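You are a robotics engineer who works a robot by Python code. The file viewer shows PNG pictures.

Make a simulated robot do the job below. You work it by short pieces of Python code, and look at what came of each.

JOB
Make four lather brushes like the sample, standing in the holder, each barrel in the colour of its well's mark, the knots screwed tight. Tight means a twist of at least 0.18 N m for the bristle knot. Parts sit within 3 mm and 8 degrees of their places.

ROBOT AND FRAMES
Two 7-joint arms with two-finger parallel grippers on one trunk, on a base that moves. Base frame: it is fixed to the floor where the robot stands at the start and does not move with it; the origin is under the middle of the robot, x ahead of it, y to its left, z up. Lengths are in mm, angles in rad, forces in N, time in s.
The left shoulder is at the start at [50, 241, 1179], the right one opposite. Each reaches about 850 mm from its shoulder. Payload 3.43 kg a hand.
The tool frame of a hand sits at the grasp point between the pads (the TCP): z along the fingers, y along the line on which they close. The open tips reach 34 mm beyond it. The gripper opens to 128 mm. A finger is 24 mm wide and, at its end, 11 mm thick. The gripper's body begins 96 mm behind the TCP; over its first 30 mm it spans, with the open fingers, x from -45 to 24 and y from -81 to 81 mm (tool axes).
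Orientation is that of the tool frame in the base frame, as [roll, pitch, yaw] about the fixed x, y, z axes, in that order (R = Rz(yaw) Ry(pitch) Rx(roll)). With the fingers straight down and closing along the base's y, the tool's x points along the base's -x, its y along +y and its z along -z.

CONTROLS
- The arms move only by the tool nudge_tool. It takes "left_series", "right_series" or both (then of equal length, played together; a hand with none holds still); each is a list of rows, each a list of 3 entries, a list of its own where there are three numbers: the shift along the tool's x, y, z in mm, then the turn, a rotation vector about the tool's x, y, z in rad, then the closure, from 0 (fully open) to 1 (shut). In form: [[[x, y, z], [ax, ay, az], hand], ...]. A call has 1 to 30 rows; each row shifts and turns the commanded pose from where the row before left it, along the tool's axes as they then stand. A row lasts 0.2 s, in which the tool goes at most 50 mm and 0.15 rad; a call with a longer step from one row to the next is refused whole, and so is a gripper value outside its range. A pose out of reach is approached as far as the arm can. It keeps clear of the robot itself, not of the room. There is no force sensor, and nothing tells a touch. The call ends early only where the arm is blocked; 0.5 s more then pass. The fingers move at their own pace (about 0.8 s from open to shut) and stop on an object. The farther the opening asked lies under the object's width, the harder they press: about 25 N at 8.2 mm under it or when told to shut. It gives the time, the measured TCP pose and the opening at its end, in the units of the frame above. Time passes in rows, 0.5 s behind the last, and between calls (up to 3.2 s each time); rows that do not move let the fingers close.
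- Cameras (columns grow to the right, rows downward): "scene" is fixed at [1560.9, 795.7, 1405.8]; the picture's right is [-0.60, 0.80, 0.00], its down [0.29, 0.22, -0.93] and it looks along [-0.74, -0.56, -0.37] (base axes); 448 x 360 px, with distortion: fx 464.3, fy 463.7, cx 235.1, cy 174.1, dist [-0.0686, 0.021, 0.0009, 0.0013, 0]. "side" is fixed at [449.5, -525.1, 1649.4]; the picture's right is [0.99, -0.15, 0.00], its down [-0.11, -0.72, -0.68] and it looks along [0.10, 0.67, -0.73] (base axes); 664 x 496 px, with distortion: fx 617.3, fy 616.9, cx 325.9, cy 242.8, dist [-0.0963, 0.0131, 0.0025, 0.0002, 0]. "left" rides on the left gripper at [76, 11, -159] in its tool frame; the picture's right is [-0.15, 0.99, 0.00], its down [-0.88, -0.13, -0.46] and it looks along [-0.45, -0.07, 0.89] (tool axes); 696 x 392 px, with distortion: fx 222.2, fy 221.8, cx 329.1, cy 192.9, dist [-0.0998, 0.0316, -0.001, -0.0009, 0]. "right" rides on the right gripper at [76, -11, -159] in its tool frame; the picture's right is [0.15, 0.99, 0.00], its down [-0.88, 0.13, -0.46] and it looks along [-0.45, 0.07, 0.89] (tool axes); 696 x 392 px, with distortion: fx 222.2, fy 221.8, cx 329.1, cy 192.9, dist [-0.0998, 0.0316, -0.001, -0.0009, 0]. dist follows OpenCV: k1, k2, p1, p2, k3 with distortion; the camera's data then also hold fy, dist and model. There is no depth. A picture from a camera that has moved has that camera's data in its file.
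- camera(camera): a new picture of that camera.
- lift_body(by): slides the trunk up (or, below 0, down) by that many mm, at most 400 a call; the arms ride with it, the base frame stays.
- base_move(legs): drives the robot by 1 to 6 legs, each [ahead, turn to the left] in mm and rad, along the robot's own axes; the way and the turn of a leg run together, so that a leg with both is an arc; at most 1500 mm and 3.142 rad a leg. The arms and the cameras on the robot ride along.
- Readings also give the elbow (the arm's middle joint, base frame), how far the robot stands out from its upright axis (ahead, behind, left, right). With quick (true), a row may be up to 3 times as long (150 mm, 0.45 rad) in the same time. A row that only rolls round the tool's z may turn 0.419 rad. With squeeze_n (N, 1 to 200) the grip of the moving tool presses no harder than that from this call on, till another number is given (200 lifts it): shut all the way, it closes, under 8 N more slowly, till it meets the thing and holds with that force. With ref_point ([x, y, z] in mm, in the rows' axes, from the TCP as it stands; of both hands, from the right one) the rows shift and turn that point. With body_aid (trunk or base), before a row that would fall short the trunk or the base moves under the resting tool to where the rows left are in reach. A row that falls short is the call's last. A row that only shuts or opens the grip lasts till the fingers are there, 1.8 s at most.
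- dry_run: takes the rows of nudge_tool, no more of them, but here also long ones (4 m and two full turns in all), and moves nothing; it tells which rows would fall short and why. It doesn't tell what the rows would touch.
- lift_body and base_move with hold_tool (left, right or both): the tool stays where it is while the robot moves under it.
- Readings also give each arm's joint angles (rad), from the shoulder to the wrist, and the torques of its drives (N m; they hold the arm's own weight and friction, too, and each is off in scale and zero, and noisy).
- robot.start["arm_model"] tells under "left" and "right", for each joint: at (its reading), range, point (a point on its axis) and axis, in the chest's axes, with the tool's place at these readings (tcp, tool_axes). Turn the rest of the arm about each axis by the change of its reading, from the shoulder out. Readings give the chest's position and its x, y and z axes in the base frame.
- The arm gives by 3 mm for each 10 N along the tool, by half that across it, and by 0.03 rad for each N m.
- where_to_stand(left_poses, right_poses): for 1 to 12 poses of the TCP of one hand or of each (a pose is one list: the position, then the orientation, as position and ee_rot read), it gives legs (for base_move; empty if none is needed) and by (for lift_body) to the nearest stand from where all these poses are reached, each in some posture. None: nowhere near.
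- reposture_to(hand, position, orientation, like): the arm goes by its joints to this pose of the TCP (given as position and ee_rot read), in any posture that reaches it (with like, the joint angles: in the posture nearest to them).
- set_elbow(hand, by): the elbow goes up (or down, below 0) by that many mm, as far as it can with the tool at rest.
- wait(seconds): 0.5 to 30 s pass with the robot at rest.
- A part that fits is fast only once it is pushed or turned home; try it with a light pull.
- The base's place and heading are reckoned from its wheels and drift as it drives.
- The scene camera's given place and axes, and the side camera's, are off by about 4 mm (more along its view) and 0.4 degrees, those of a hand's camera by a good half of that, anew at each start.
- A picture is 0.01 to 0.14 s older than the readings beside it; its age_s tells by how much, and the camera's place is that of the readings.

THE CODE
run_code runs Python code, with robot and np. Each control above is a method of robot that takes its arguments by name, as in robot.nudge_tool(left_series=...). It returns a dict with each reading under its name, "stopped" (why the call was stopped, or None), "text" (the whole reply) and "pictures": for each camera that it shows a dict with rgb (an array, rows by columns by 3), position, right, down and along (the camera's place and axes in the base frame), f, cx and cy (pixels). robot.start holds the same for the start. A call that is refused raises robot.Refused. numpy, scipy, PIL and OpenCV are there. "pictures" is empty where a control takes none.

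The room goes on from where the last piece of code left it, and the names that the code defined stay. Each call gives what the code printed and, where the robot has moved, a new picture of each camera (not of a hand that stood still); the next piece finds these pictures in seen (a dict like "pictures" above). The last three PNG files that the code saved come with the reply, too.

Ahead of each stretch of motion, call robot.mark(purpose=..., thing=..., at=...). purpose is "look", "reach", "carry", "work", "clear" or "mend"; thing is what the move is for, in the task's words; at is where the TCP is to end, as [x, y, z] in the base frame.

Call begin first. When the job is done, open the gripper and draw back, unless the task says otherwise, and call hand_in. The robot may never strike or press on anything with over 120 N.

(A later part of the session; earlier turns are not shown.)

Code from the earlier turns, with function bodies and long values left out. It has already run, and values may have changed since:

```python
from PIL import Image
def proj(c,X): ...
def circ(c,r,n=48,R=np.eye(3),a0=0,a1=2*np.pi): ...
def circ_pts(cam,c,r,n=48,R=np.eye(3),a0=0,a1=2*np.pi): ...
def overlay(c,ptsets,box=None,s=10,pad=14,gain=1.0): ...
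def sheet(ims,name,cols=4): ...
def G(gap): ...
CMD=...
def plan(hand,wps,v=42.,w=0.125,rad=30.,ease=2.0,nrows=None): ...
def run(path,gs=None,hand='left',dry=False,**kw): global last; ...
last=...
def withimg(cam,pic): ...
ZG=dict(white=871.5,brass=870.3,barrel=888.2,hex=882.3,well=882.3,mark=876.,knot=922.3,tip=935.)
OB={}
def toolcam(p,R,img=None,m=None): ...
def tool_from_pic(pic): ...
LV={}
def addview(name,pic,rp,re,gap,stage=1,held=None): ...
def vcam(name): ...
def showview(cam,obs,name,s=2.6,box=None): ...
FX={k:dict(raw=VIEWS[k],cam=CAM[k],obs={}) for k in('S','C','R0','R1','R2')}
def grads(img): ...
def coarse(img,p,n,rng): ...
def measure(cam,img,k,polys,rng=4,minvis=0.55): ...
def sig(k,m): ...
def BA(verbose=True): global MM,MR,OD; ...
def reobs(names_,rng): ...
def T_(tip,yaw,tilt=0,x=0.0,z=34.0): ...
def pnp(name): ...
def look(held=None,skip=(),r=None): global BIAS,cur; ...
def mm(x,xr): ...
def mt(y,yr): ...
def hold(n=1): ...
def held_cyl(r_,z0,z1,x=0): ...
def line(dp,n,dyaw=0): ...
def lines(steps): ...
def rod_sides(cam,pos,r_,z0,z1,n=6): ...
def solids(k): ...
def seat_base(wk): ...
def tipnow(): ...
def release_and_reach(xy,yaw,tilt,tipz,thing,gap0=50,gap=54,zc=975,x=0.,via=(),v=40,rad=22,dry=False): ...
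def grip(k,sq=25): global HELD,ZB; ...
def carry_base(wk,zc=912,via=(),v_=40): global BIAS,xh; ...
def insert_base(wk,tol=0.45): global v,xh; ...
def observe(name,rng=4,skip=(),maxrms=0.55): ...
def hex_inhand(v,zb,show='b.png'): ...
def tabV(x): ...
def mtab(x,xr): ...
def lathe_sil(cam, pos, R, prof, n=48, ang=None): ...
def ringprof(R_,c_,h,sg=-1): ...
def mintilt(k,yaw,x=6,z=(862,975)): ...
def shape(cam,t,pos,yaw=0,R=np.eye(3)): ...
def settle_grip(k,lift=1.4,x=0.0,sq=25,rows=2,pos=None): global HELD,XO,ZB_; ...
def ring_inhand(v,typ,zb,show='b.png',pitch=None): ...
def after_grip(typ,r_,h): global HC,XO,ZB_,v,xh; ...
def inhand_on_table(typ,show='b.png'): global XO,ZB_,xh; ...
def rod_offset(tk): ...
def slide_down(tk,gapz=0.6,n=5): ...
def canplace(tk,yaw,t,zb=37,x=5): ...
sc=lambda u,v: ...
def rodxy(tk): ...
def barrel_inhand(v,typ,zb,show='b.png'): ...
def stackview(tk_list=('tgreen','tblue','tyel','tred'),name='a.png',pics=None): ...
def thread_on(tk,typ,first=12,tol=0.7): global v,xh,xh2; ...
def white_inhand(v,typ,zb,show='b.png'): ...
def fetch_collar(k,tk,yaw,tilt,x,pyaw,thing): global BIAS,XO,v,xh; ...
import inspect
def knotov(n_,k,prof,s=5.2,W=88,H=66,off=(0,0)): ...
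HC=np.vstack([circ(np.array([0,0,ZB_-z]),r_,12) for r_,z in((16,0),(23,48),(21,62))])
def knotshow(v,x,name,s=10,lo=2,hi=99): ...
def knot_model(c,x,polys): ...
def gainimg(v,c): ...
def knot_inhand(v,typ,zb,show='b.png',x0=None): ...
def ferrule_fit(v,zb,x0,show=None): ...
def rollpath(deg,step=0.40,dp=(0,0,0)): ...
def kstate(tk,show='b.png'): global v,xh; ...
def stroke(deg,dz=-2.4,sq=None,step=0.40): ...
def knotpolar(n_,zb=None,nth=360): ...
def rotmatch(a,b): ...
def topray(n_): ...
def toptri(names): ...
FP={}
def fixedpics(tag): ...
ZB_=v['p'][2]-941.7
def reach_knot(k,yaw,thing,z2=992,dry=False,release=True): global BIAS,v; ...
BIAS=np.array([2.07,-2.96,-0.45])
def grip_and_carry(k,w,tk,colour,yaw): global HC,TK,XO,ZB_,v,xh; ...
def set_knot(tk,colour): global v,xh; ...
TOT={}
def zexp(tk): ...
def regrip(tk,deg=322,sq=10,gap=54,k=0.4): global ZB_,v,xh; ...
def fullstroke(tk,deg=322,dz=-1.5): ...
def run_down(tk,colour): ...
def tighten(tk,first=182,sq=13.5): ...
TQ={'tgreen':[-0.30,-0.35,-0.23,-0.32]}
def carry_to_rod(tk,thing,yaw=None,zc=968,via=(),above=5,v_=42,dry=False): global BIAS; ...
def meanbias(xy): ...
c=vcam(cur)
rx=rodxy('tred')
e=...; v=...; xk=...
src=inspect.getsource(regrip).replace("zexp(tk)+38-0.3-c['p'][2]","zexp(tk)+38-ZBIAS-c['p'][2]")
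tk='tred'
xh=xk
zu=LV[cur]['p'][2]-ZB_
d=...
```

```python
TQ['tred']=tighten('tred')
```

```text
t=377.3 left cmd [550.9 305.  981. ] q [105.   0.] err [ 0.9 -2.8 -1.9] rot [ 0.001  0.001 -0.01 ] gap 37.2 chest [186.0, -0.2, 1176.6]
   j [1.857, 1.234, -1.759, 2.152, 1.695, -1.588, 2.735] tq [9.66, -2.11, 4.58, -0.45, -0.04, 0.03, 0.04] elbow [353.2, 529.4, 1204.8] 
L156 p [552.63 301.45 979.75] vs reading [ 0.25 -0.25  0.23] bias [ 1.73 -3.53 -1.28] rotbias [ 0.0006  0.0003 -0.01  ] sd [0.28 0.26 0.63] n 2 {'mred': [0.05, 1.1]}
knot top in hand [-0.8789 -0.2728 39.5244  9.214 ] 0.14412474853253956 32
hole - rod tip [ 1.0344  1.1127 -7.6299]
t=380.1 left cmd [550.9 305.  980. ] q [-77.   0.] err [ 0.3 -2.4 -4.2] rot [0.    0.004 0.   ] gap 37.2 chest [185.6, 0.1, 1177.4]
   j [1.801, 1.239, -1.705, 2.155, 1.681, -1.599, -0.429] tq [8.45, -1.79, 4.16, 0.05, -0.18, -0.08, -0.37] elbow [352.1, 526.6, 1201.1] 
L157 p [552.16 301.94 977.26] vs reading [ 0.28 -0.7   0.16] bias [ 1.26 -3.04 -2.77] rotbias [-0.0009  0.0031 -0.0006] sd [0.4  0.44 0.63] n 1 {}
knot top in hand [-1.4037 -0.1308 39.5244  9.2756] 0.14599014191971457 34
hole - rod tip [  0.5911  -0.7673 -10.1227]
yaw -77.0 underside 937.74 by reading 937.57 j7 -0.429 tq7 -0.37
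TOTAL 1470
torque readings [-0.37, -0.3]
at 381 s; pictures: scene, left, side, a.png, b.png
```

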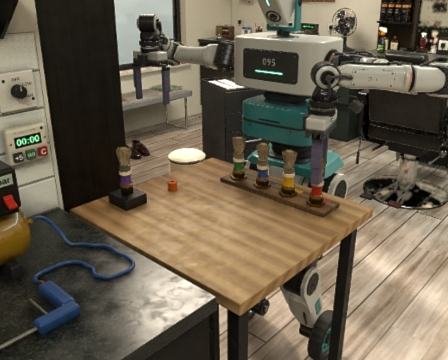

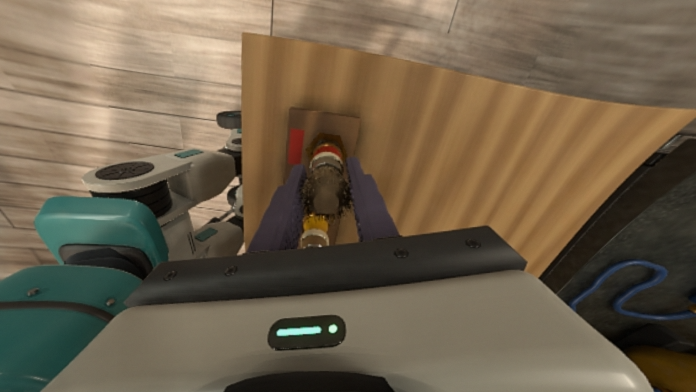

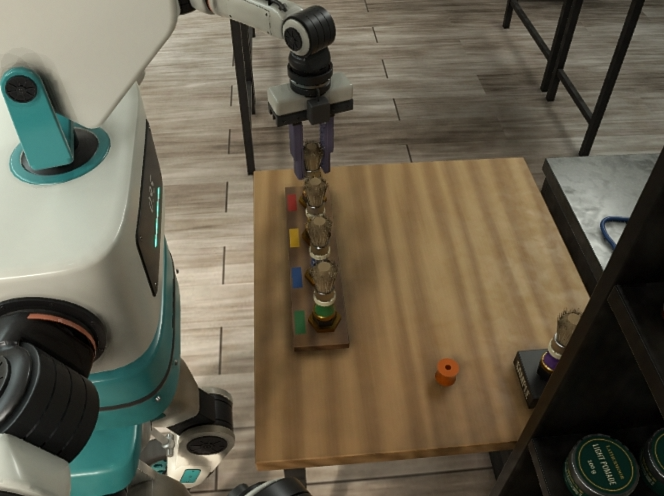

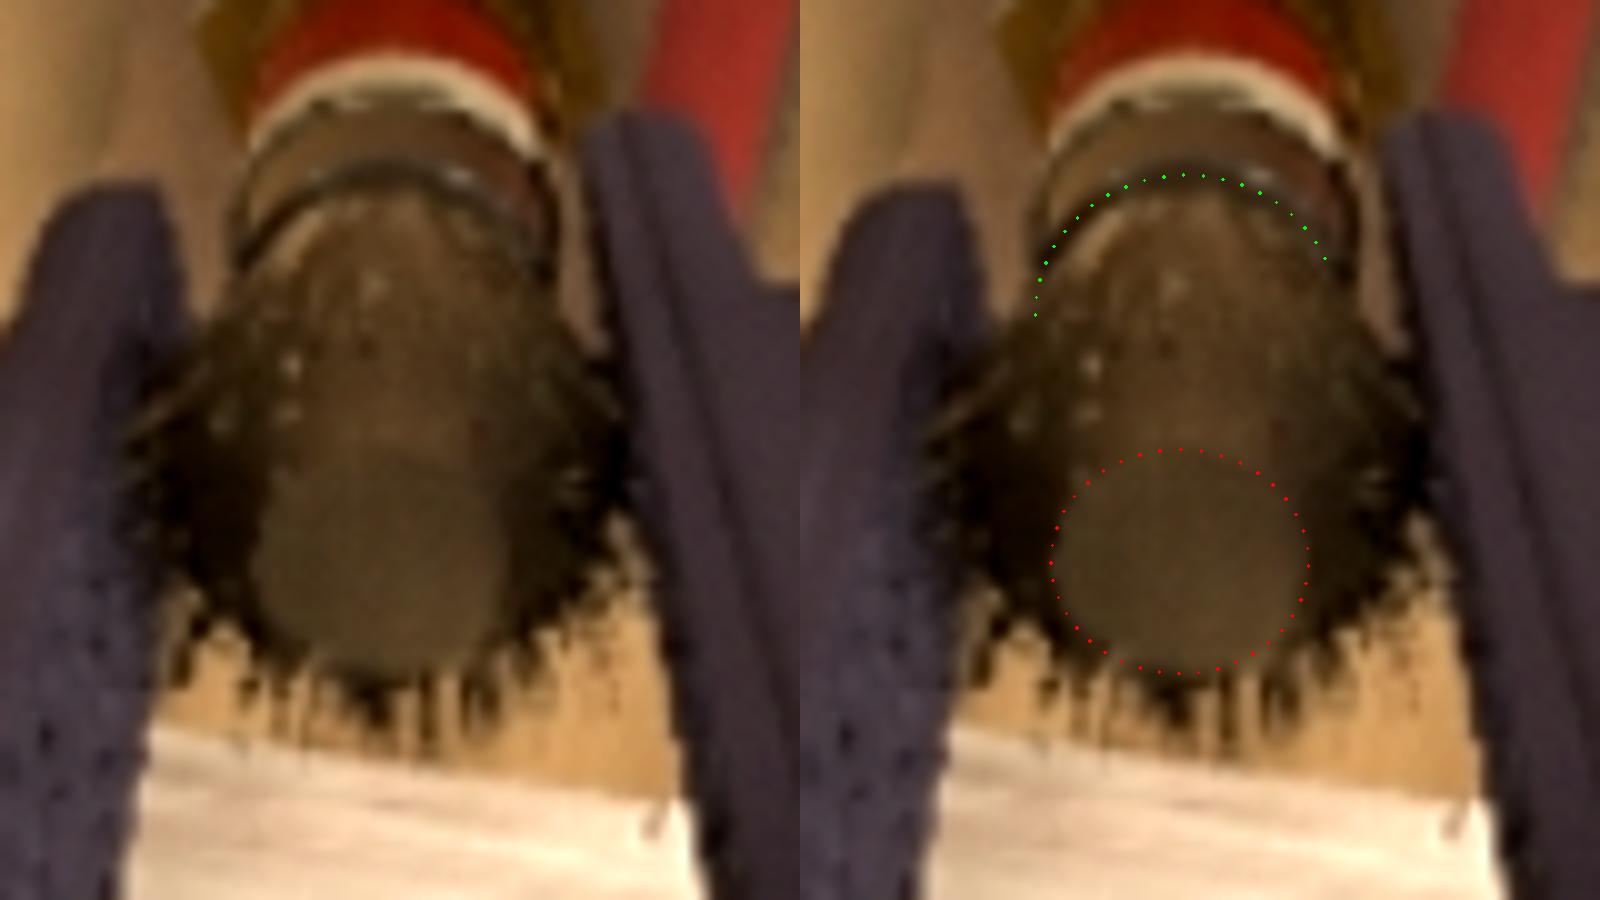

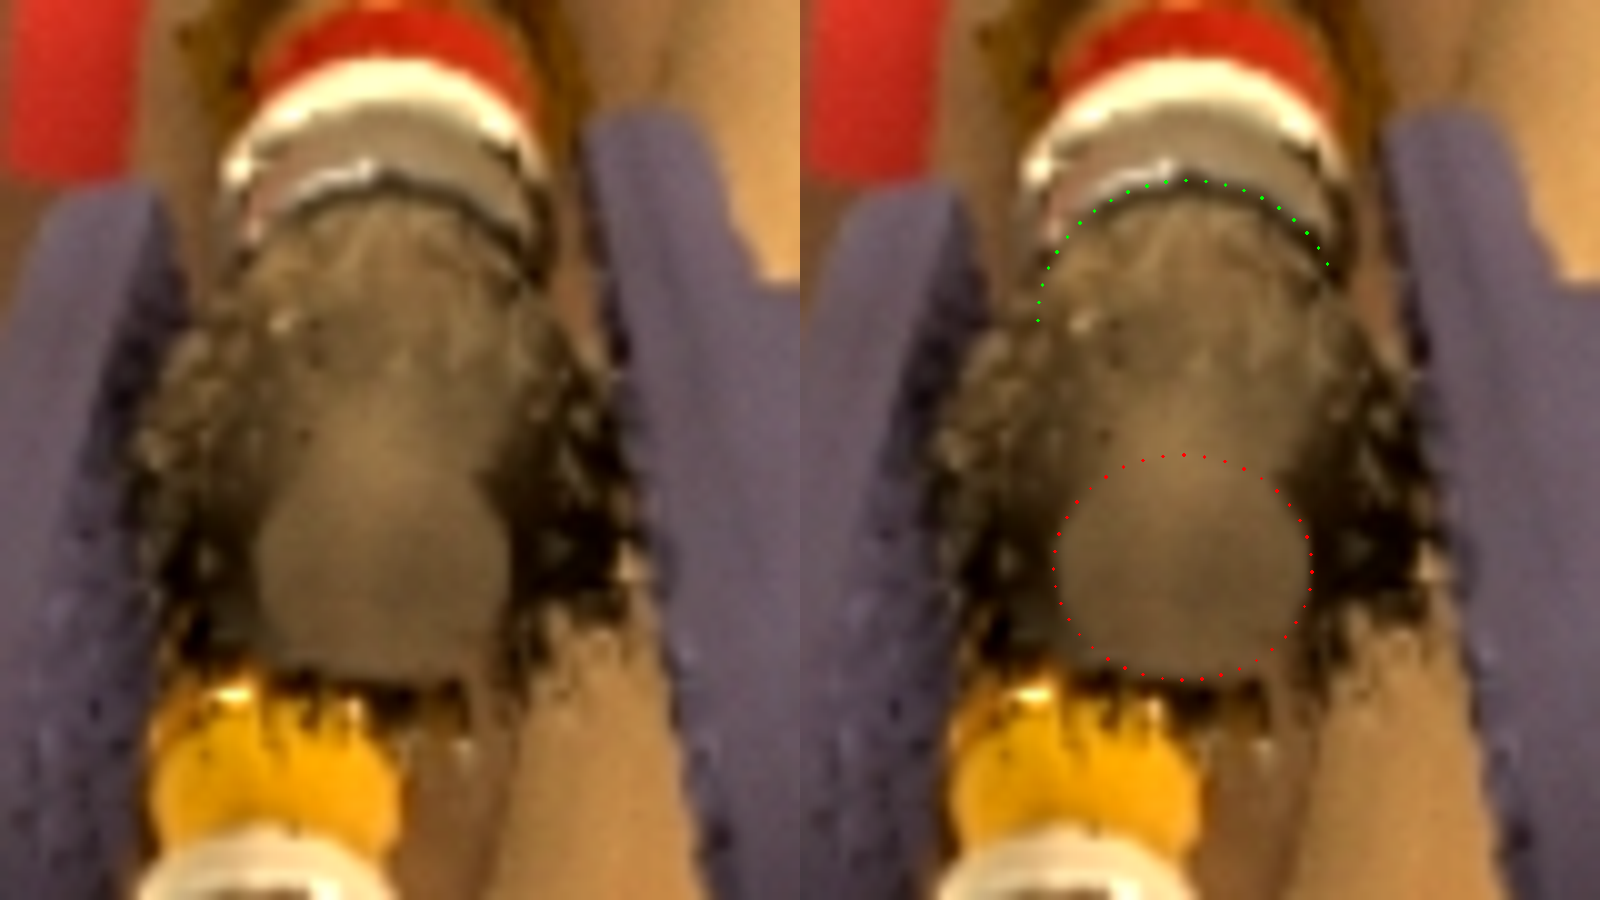

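```python
OB['tred']['knot']=True;OB['tred']['on']=False
t0=tipnow();q=CMD['left']['q']
pa=plan('left',[T_([t0[0],t0[1],1035],q[0],0),T_([700,200,1060],-90,0)],v=38,rad=[24])
gs=[G(62) if (p+BIAS)[2]-34<1025 else 0.0 for p,R,q_ in pa]
d=run(pa,gs,dry=True);print(len(pa),d)
assert d.startswith('every')
robot.mark(purpose='clear',thing='the finished brushes',at=[700.,200.,1094.])
run(hold(1),G(62));run(pa,gs)
v=look();c=vcam(cur);sets=[]
for tk in('tgreen','tblue','tyel','tred'):
    w=OB['w'+tk[1:]]['xy']
    for z,r_,col in((929.6,16,'red'),(955.7,14,'lime'),(1000.8,9.1,'cyan')): sets.append((proj(c,circ([*w,z],r_,28)),col))
allp=np.vstack([p for p,_ in sets]);box=(int(allp[:,0].min()-25),max(0,int(allp[:,1].min()-22)),int(allp[:,0].max()+50),int(allp[:,1].max()+22))
s=min(6,1400/(box[3]-box[1]),900/(box[2]-box[0]))
sheet([overlay(c,[(np.zeros((1,2)),'red')],box=box,s=s,gain=1.3),overlay(c,sets,box=box,s=s,gain=1.3)],'a.png',2)
```

```text
9 every row is in reach
t=381.3 left cmd [550.9 305.  980. ] q [-77.   0.] err [ 0.4 -2.9 -4.1] rot [-0.002  0.002 -0.013] gap 61.8 chest [185.8, 0.2, 1177.4]
   j [1.799, 1.239, -1.707, 2.159, 1.679, -1.597, -0.438] tq [9.37, -1.69, 4.57, -0.65, 0.02, 0.0, -0.07] elbow [352.1, 526.6, 1201.1] 
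t=383.6 left cmd [ 698.7  203.  1096.8] q [-90.   0.] err [-1.1 -4.7 -4.2] rot [ 0.005  0.002 -0.011] gap 128.0 chest [186.0, 0.7, 1178.4]
   j [1.901, 0.607, -1.595, 1.421, 1.815, -1.777, -0.745] tq [14.79, -0.79, 4.79, -1.02, -0.1, 0.07, 0.02] elbow [485.7, 402.9, 1260.8] 
L158 p [ 697.8   198.36 1093.2 ] vs reading [-0.36  0.5   0.34] bias [-0.94 -4.68 -3.57] rotbias [ 0.0051  0.0025 -0.0111] sd [0.48 0.42 0.6 ] n 2 {'myel': [1.22, 0.95]}
at 384 s; pictures: scene, left, side, a.png
```

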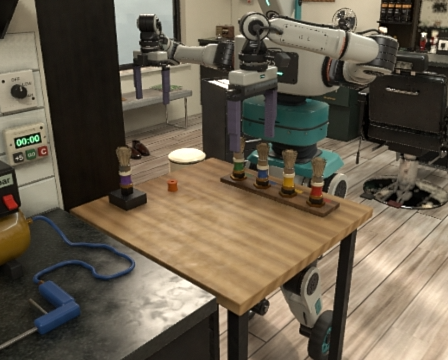

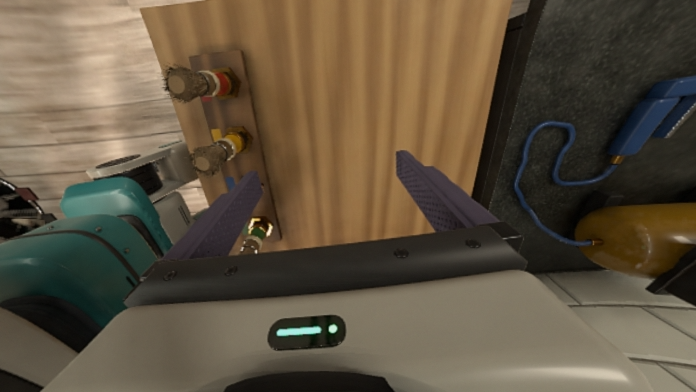

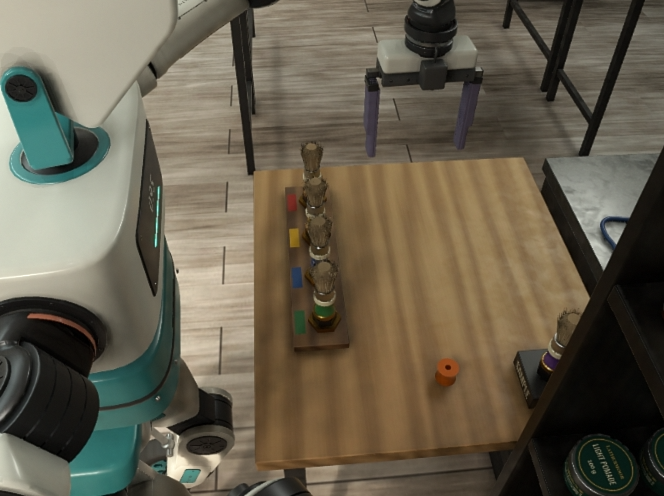

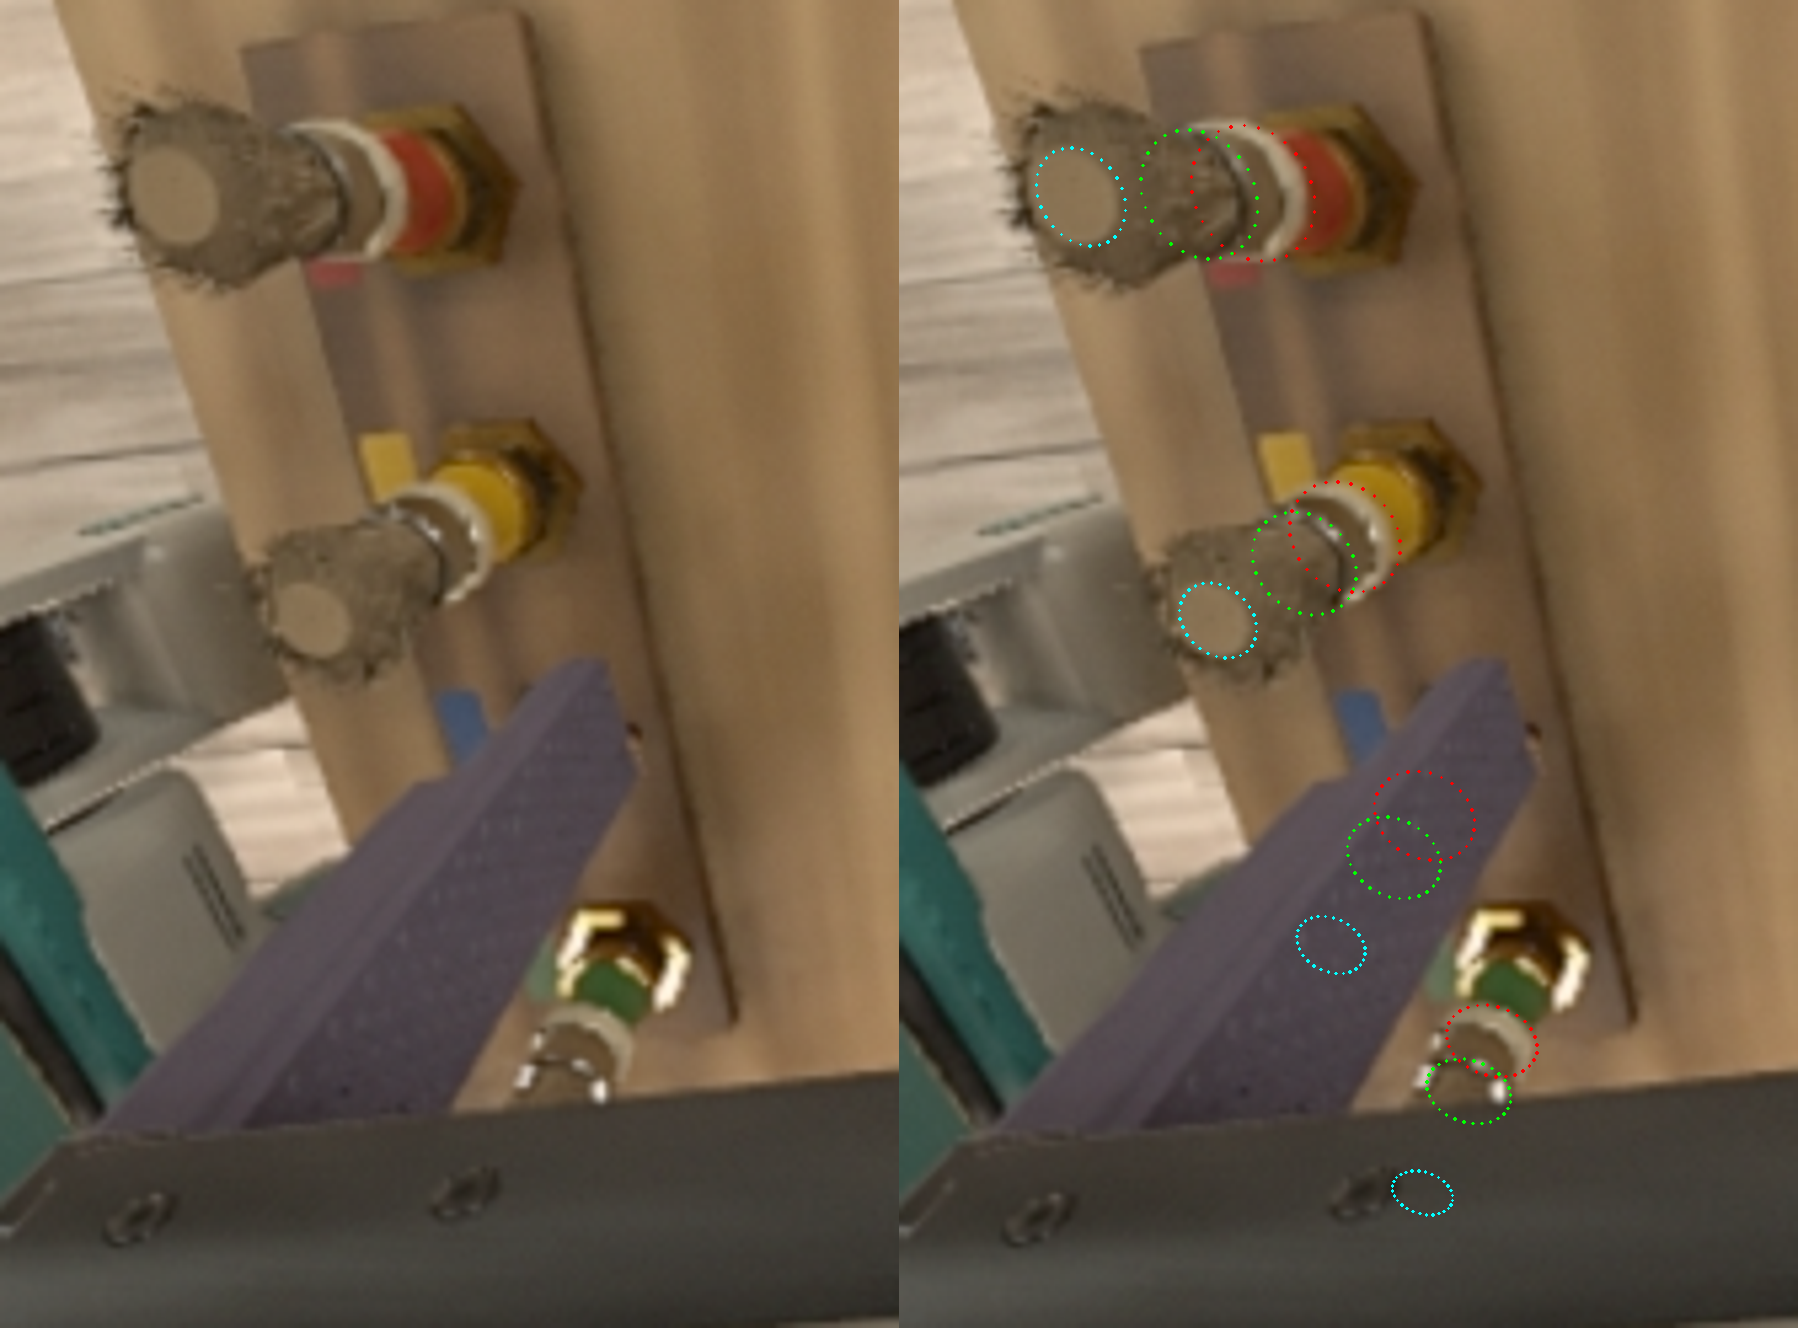

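```python
fixedpics('end');ims=[]
for key,cn,s in(('S','side',5.5),('C','scene',9)):
    c=withimg(FX[key]['cam'],FP['end'][cn]);sets=[]
    for tk in('tgreen','tblue','tyel','tred'):
        w=OB['w'+tk[1:]]['xy']
        for z,r_,col in((903.2,17,'cyan'),(929.6,16,'red'),(955.7,14,'lime'),(1000.8,9.1,'yellow')): sets.append((proj(c,circ([*w,z],r_,16)),col))
    allp=np.vstack([p for p,_ in sets]);box=(int(allp[:,0].min()-16),int(allp[:,1].min()-10),int(allp[:,0].max()+16),int(allp[:,1].max()+22))
    ims.append(overlay(c,sets,box=box,s=s,gain=1.3))
o=Image.new('RGB',(ims[0].width+ims[1].width,max(i.height for i in ims)));o.paste(ims[0],(0,0));o.paste(ims[1],(ims[0].width,0));o.thumbnail((1900,1400));o.save('a.png')
# the sample next to the blue and yellow brushes, in stored hand pictures
ims=[]
for n_,P in(('L128',None),('L155',OB['wblue']['xy']),('L140',OB['wgreen']['xy'])):
    c=vcam(n_);P=np.array([830,-120.]) if P is None else P
    uv=proj(c,[[*P,885],[*P,1000]]);m=uv.mean(0);x0=int(np.clip(m[0]-85,0,696-170));y0=int(np.clip(m[1]-55,0,392-110))
    ims.append(overlay(c,[(np.zeros((1,2)),'red')],box=(x0,y0,x0+170,y0+110),s=5.4,gain=1.4))
sheet(ims,'b.png',2)
a0=robot.start['pictures']['side']['rgb'];a1=FP['end']['side']['rgb']
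sheet([Image.fromarray(np.asarray(a).astype(np.uint8)).crop((260,130,610,440)).resize((910,806),Image.BICUBIC) for a in(a0,a1)],'c.png',2)
print(TQ,TOT)
```

```text
{'tgreen': [-0.3, -0.35, -0.23, -0.32], 'tblue': [-0.39, -0.36], 'tyel': [-0.37, -0.24], 'tred': [-0.37, -0.3]} {'tblue': 1470, 'tyel': 1470, 'tred': 1470}
at 384 s; pictures: a.png, b.png, c.png
```

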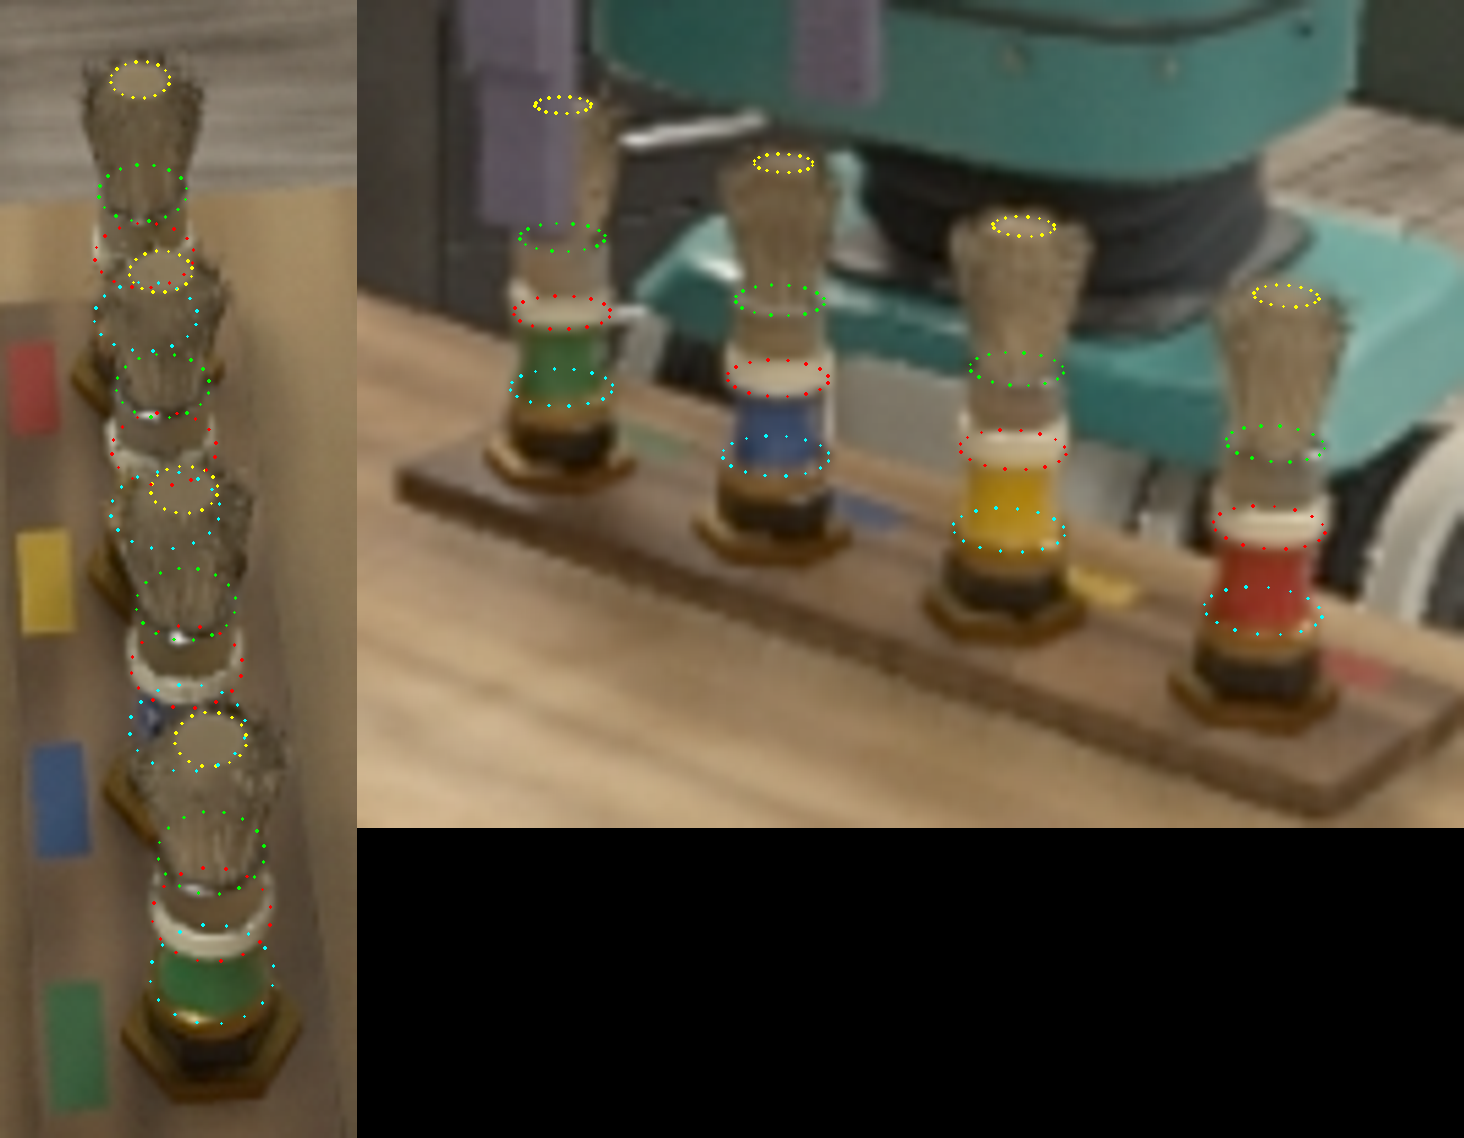

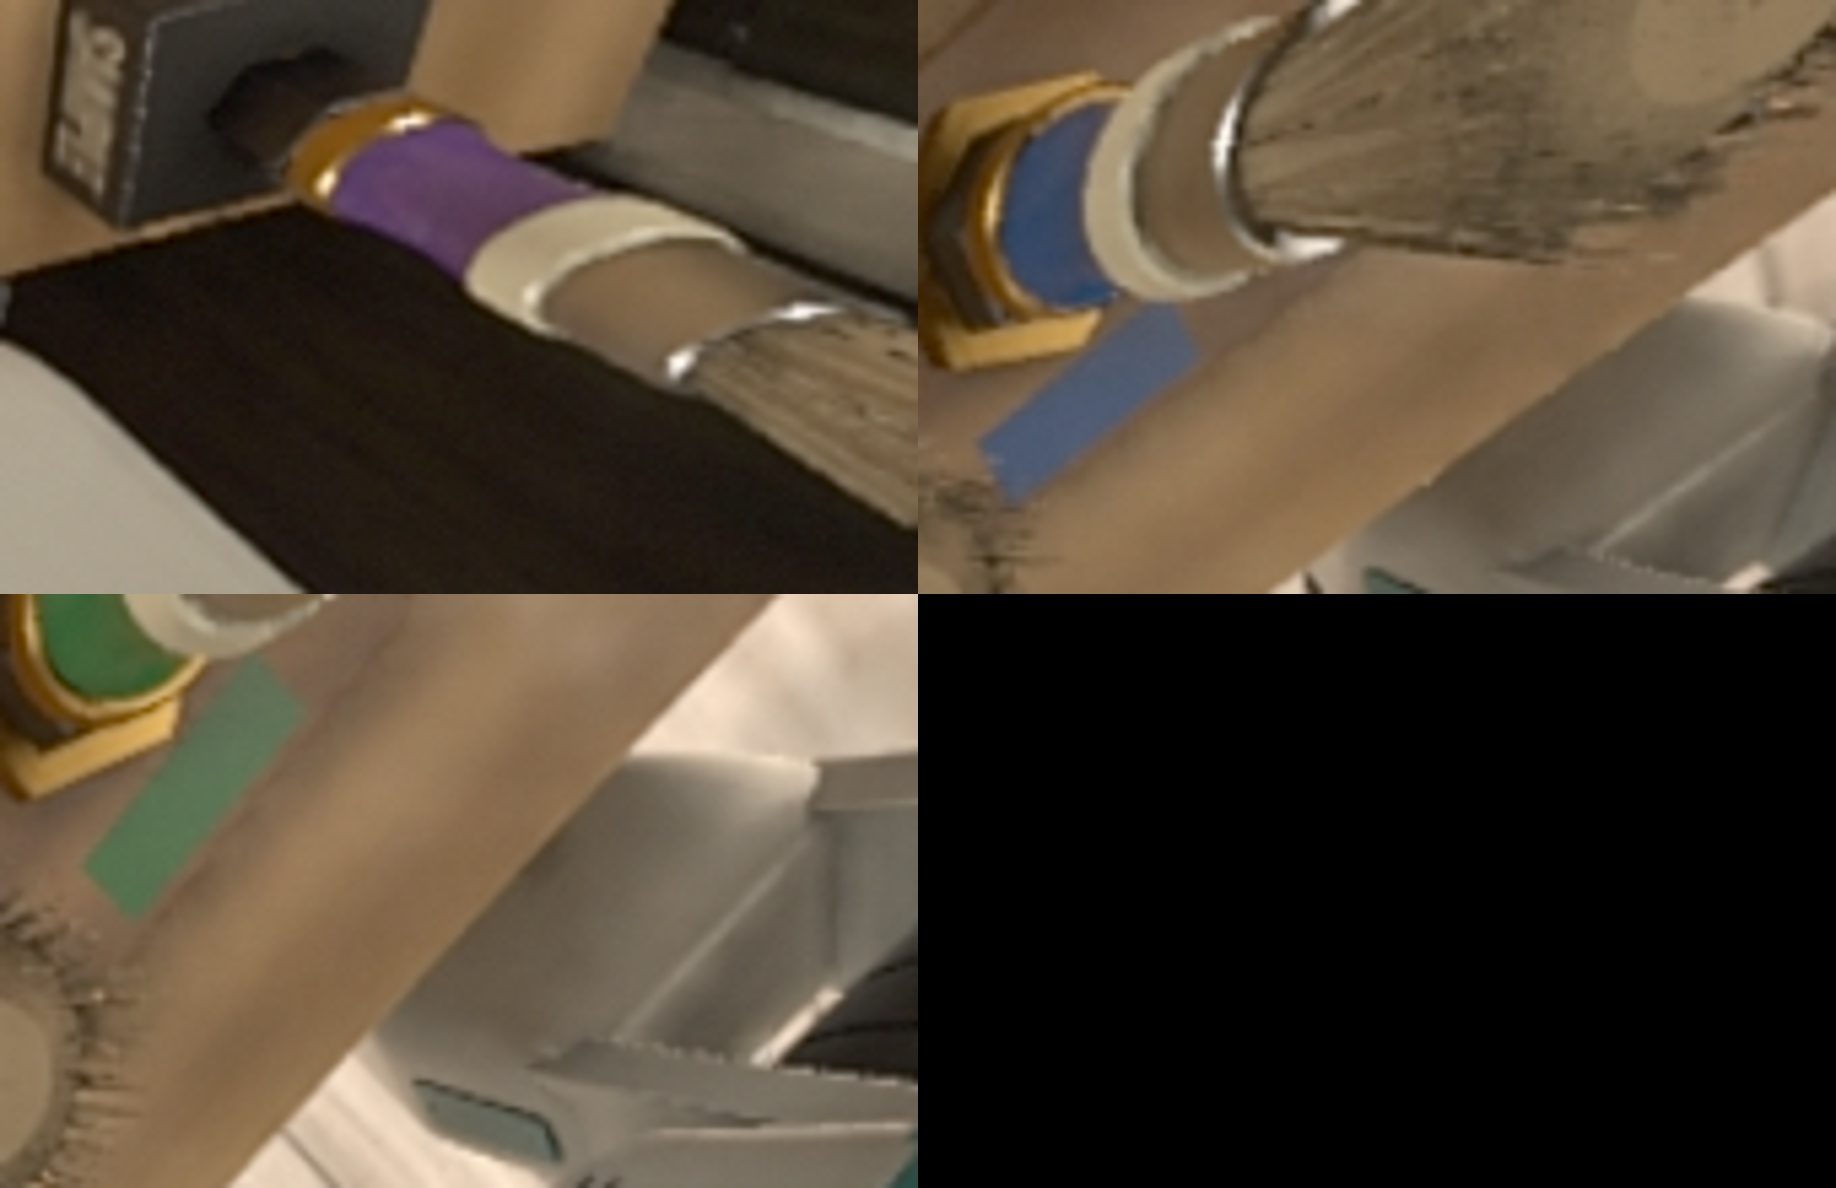

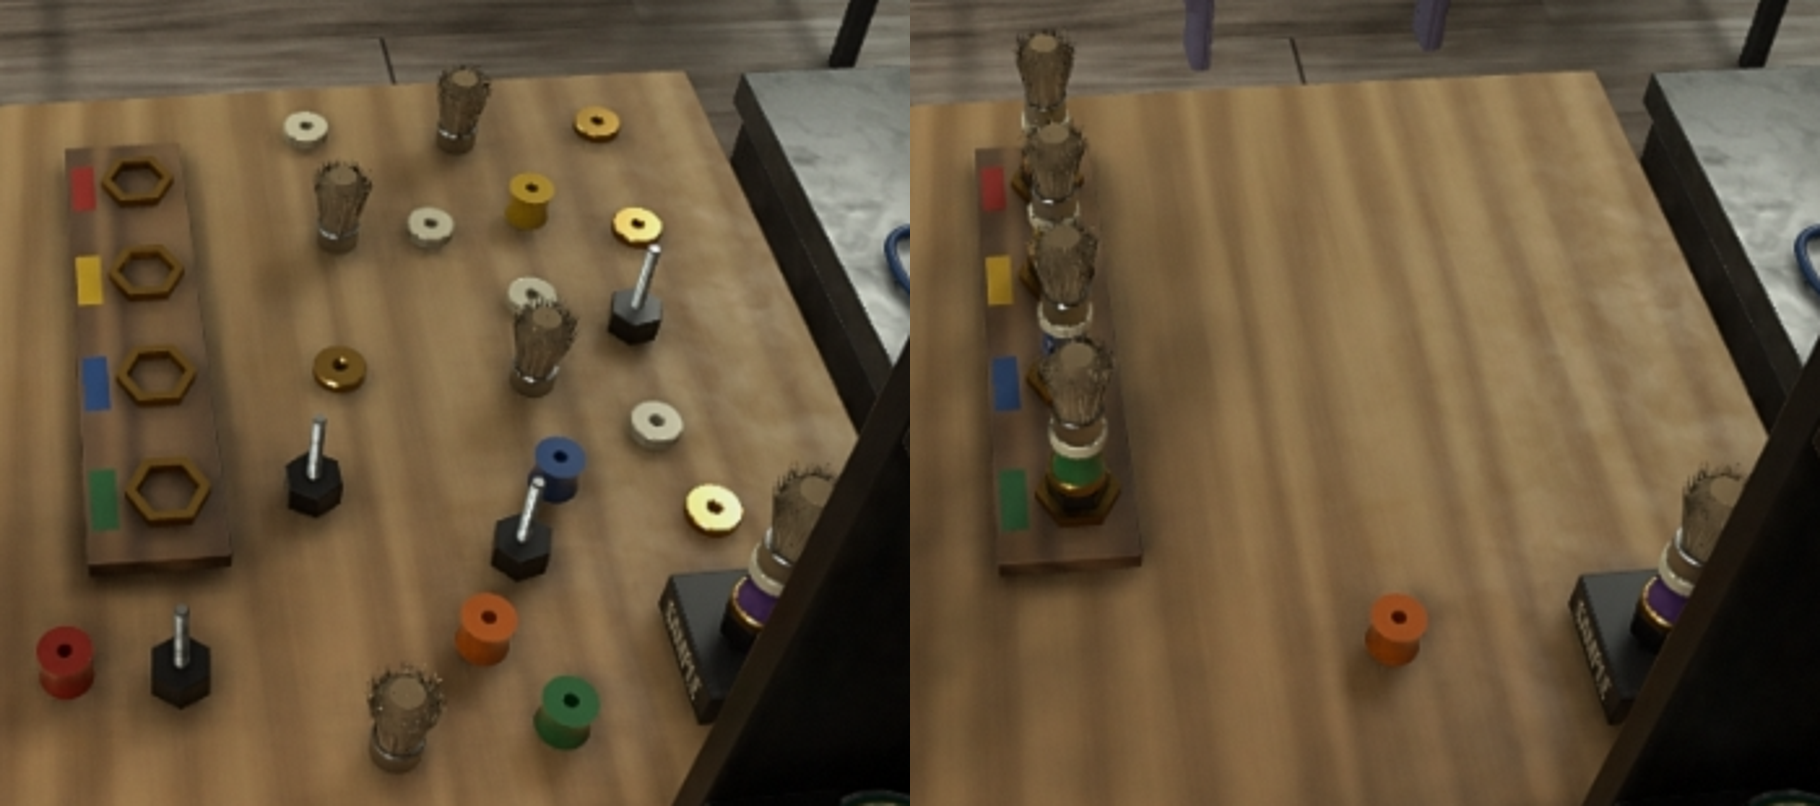

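Request:
hand_in()

```text
Handed in.
```

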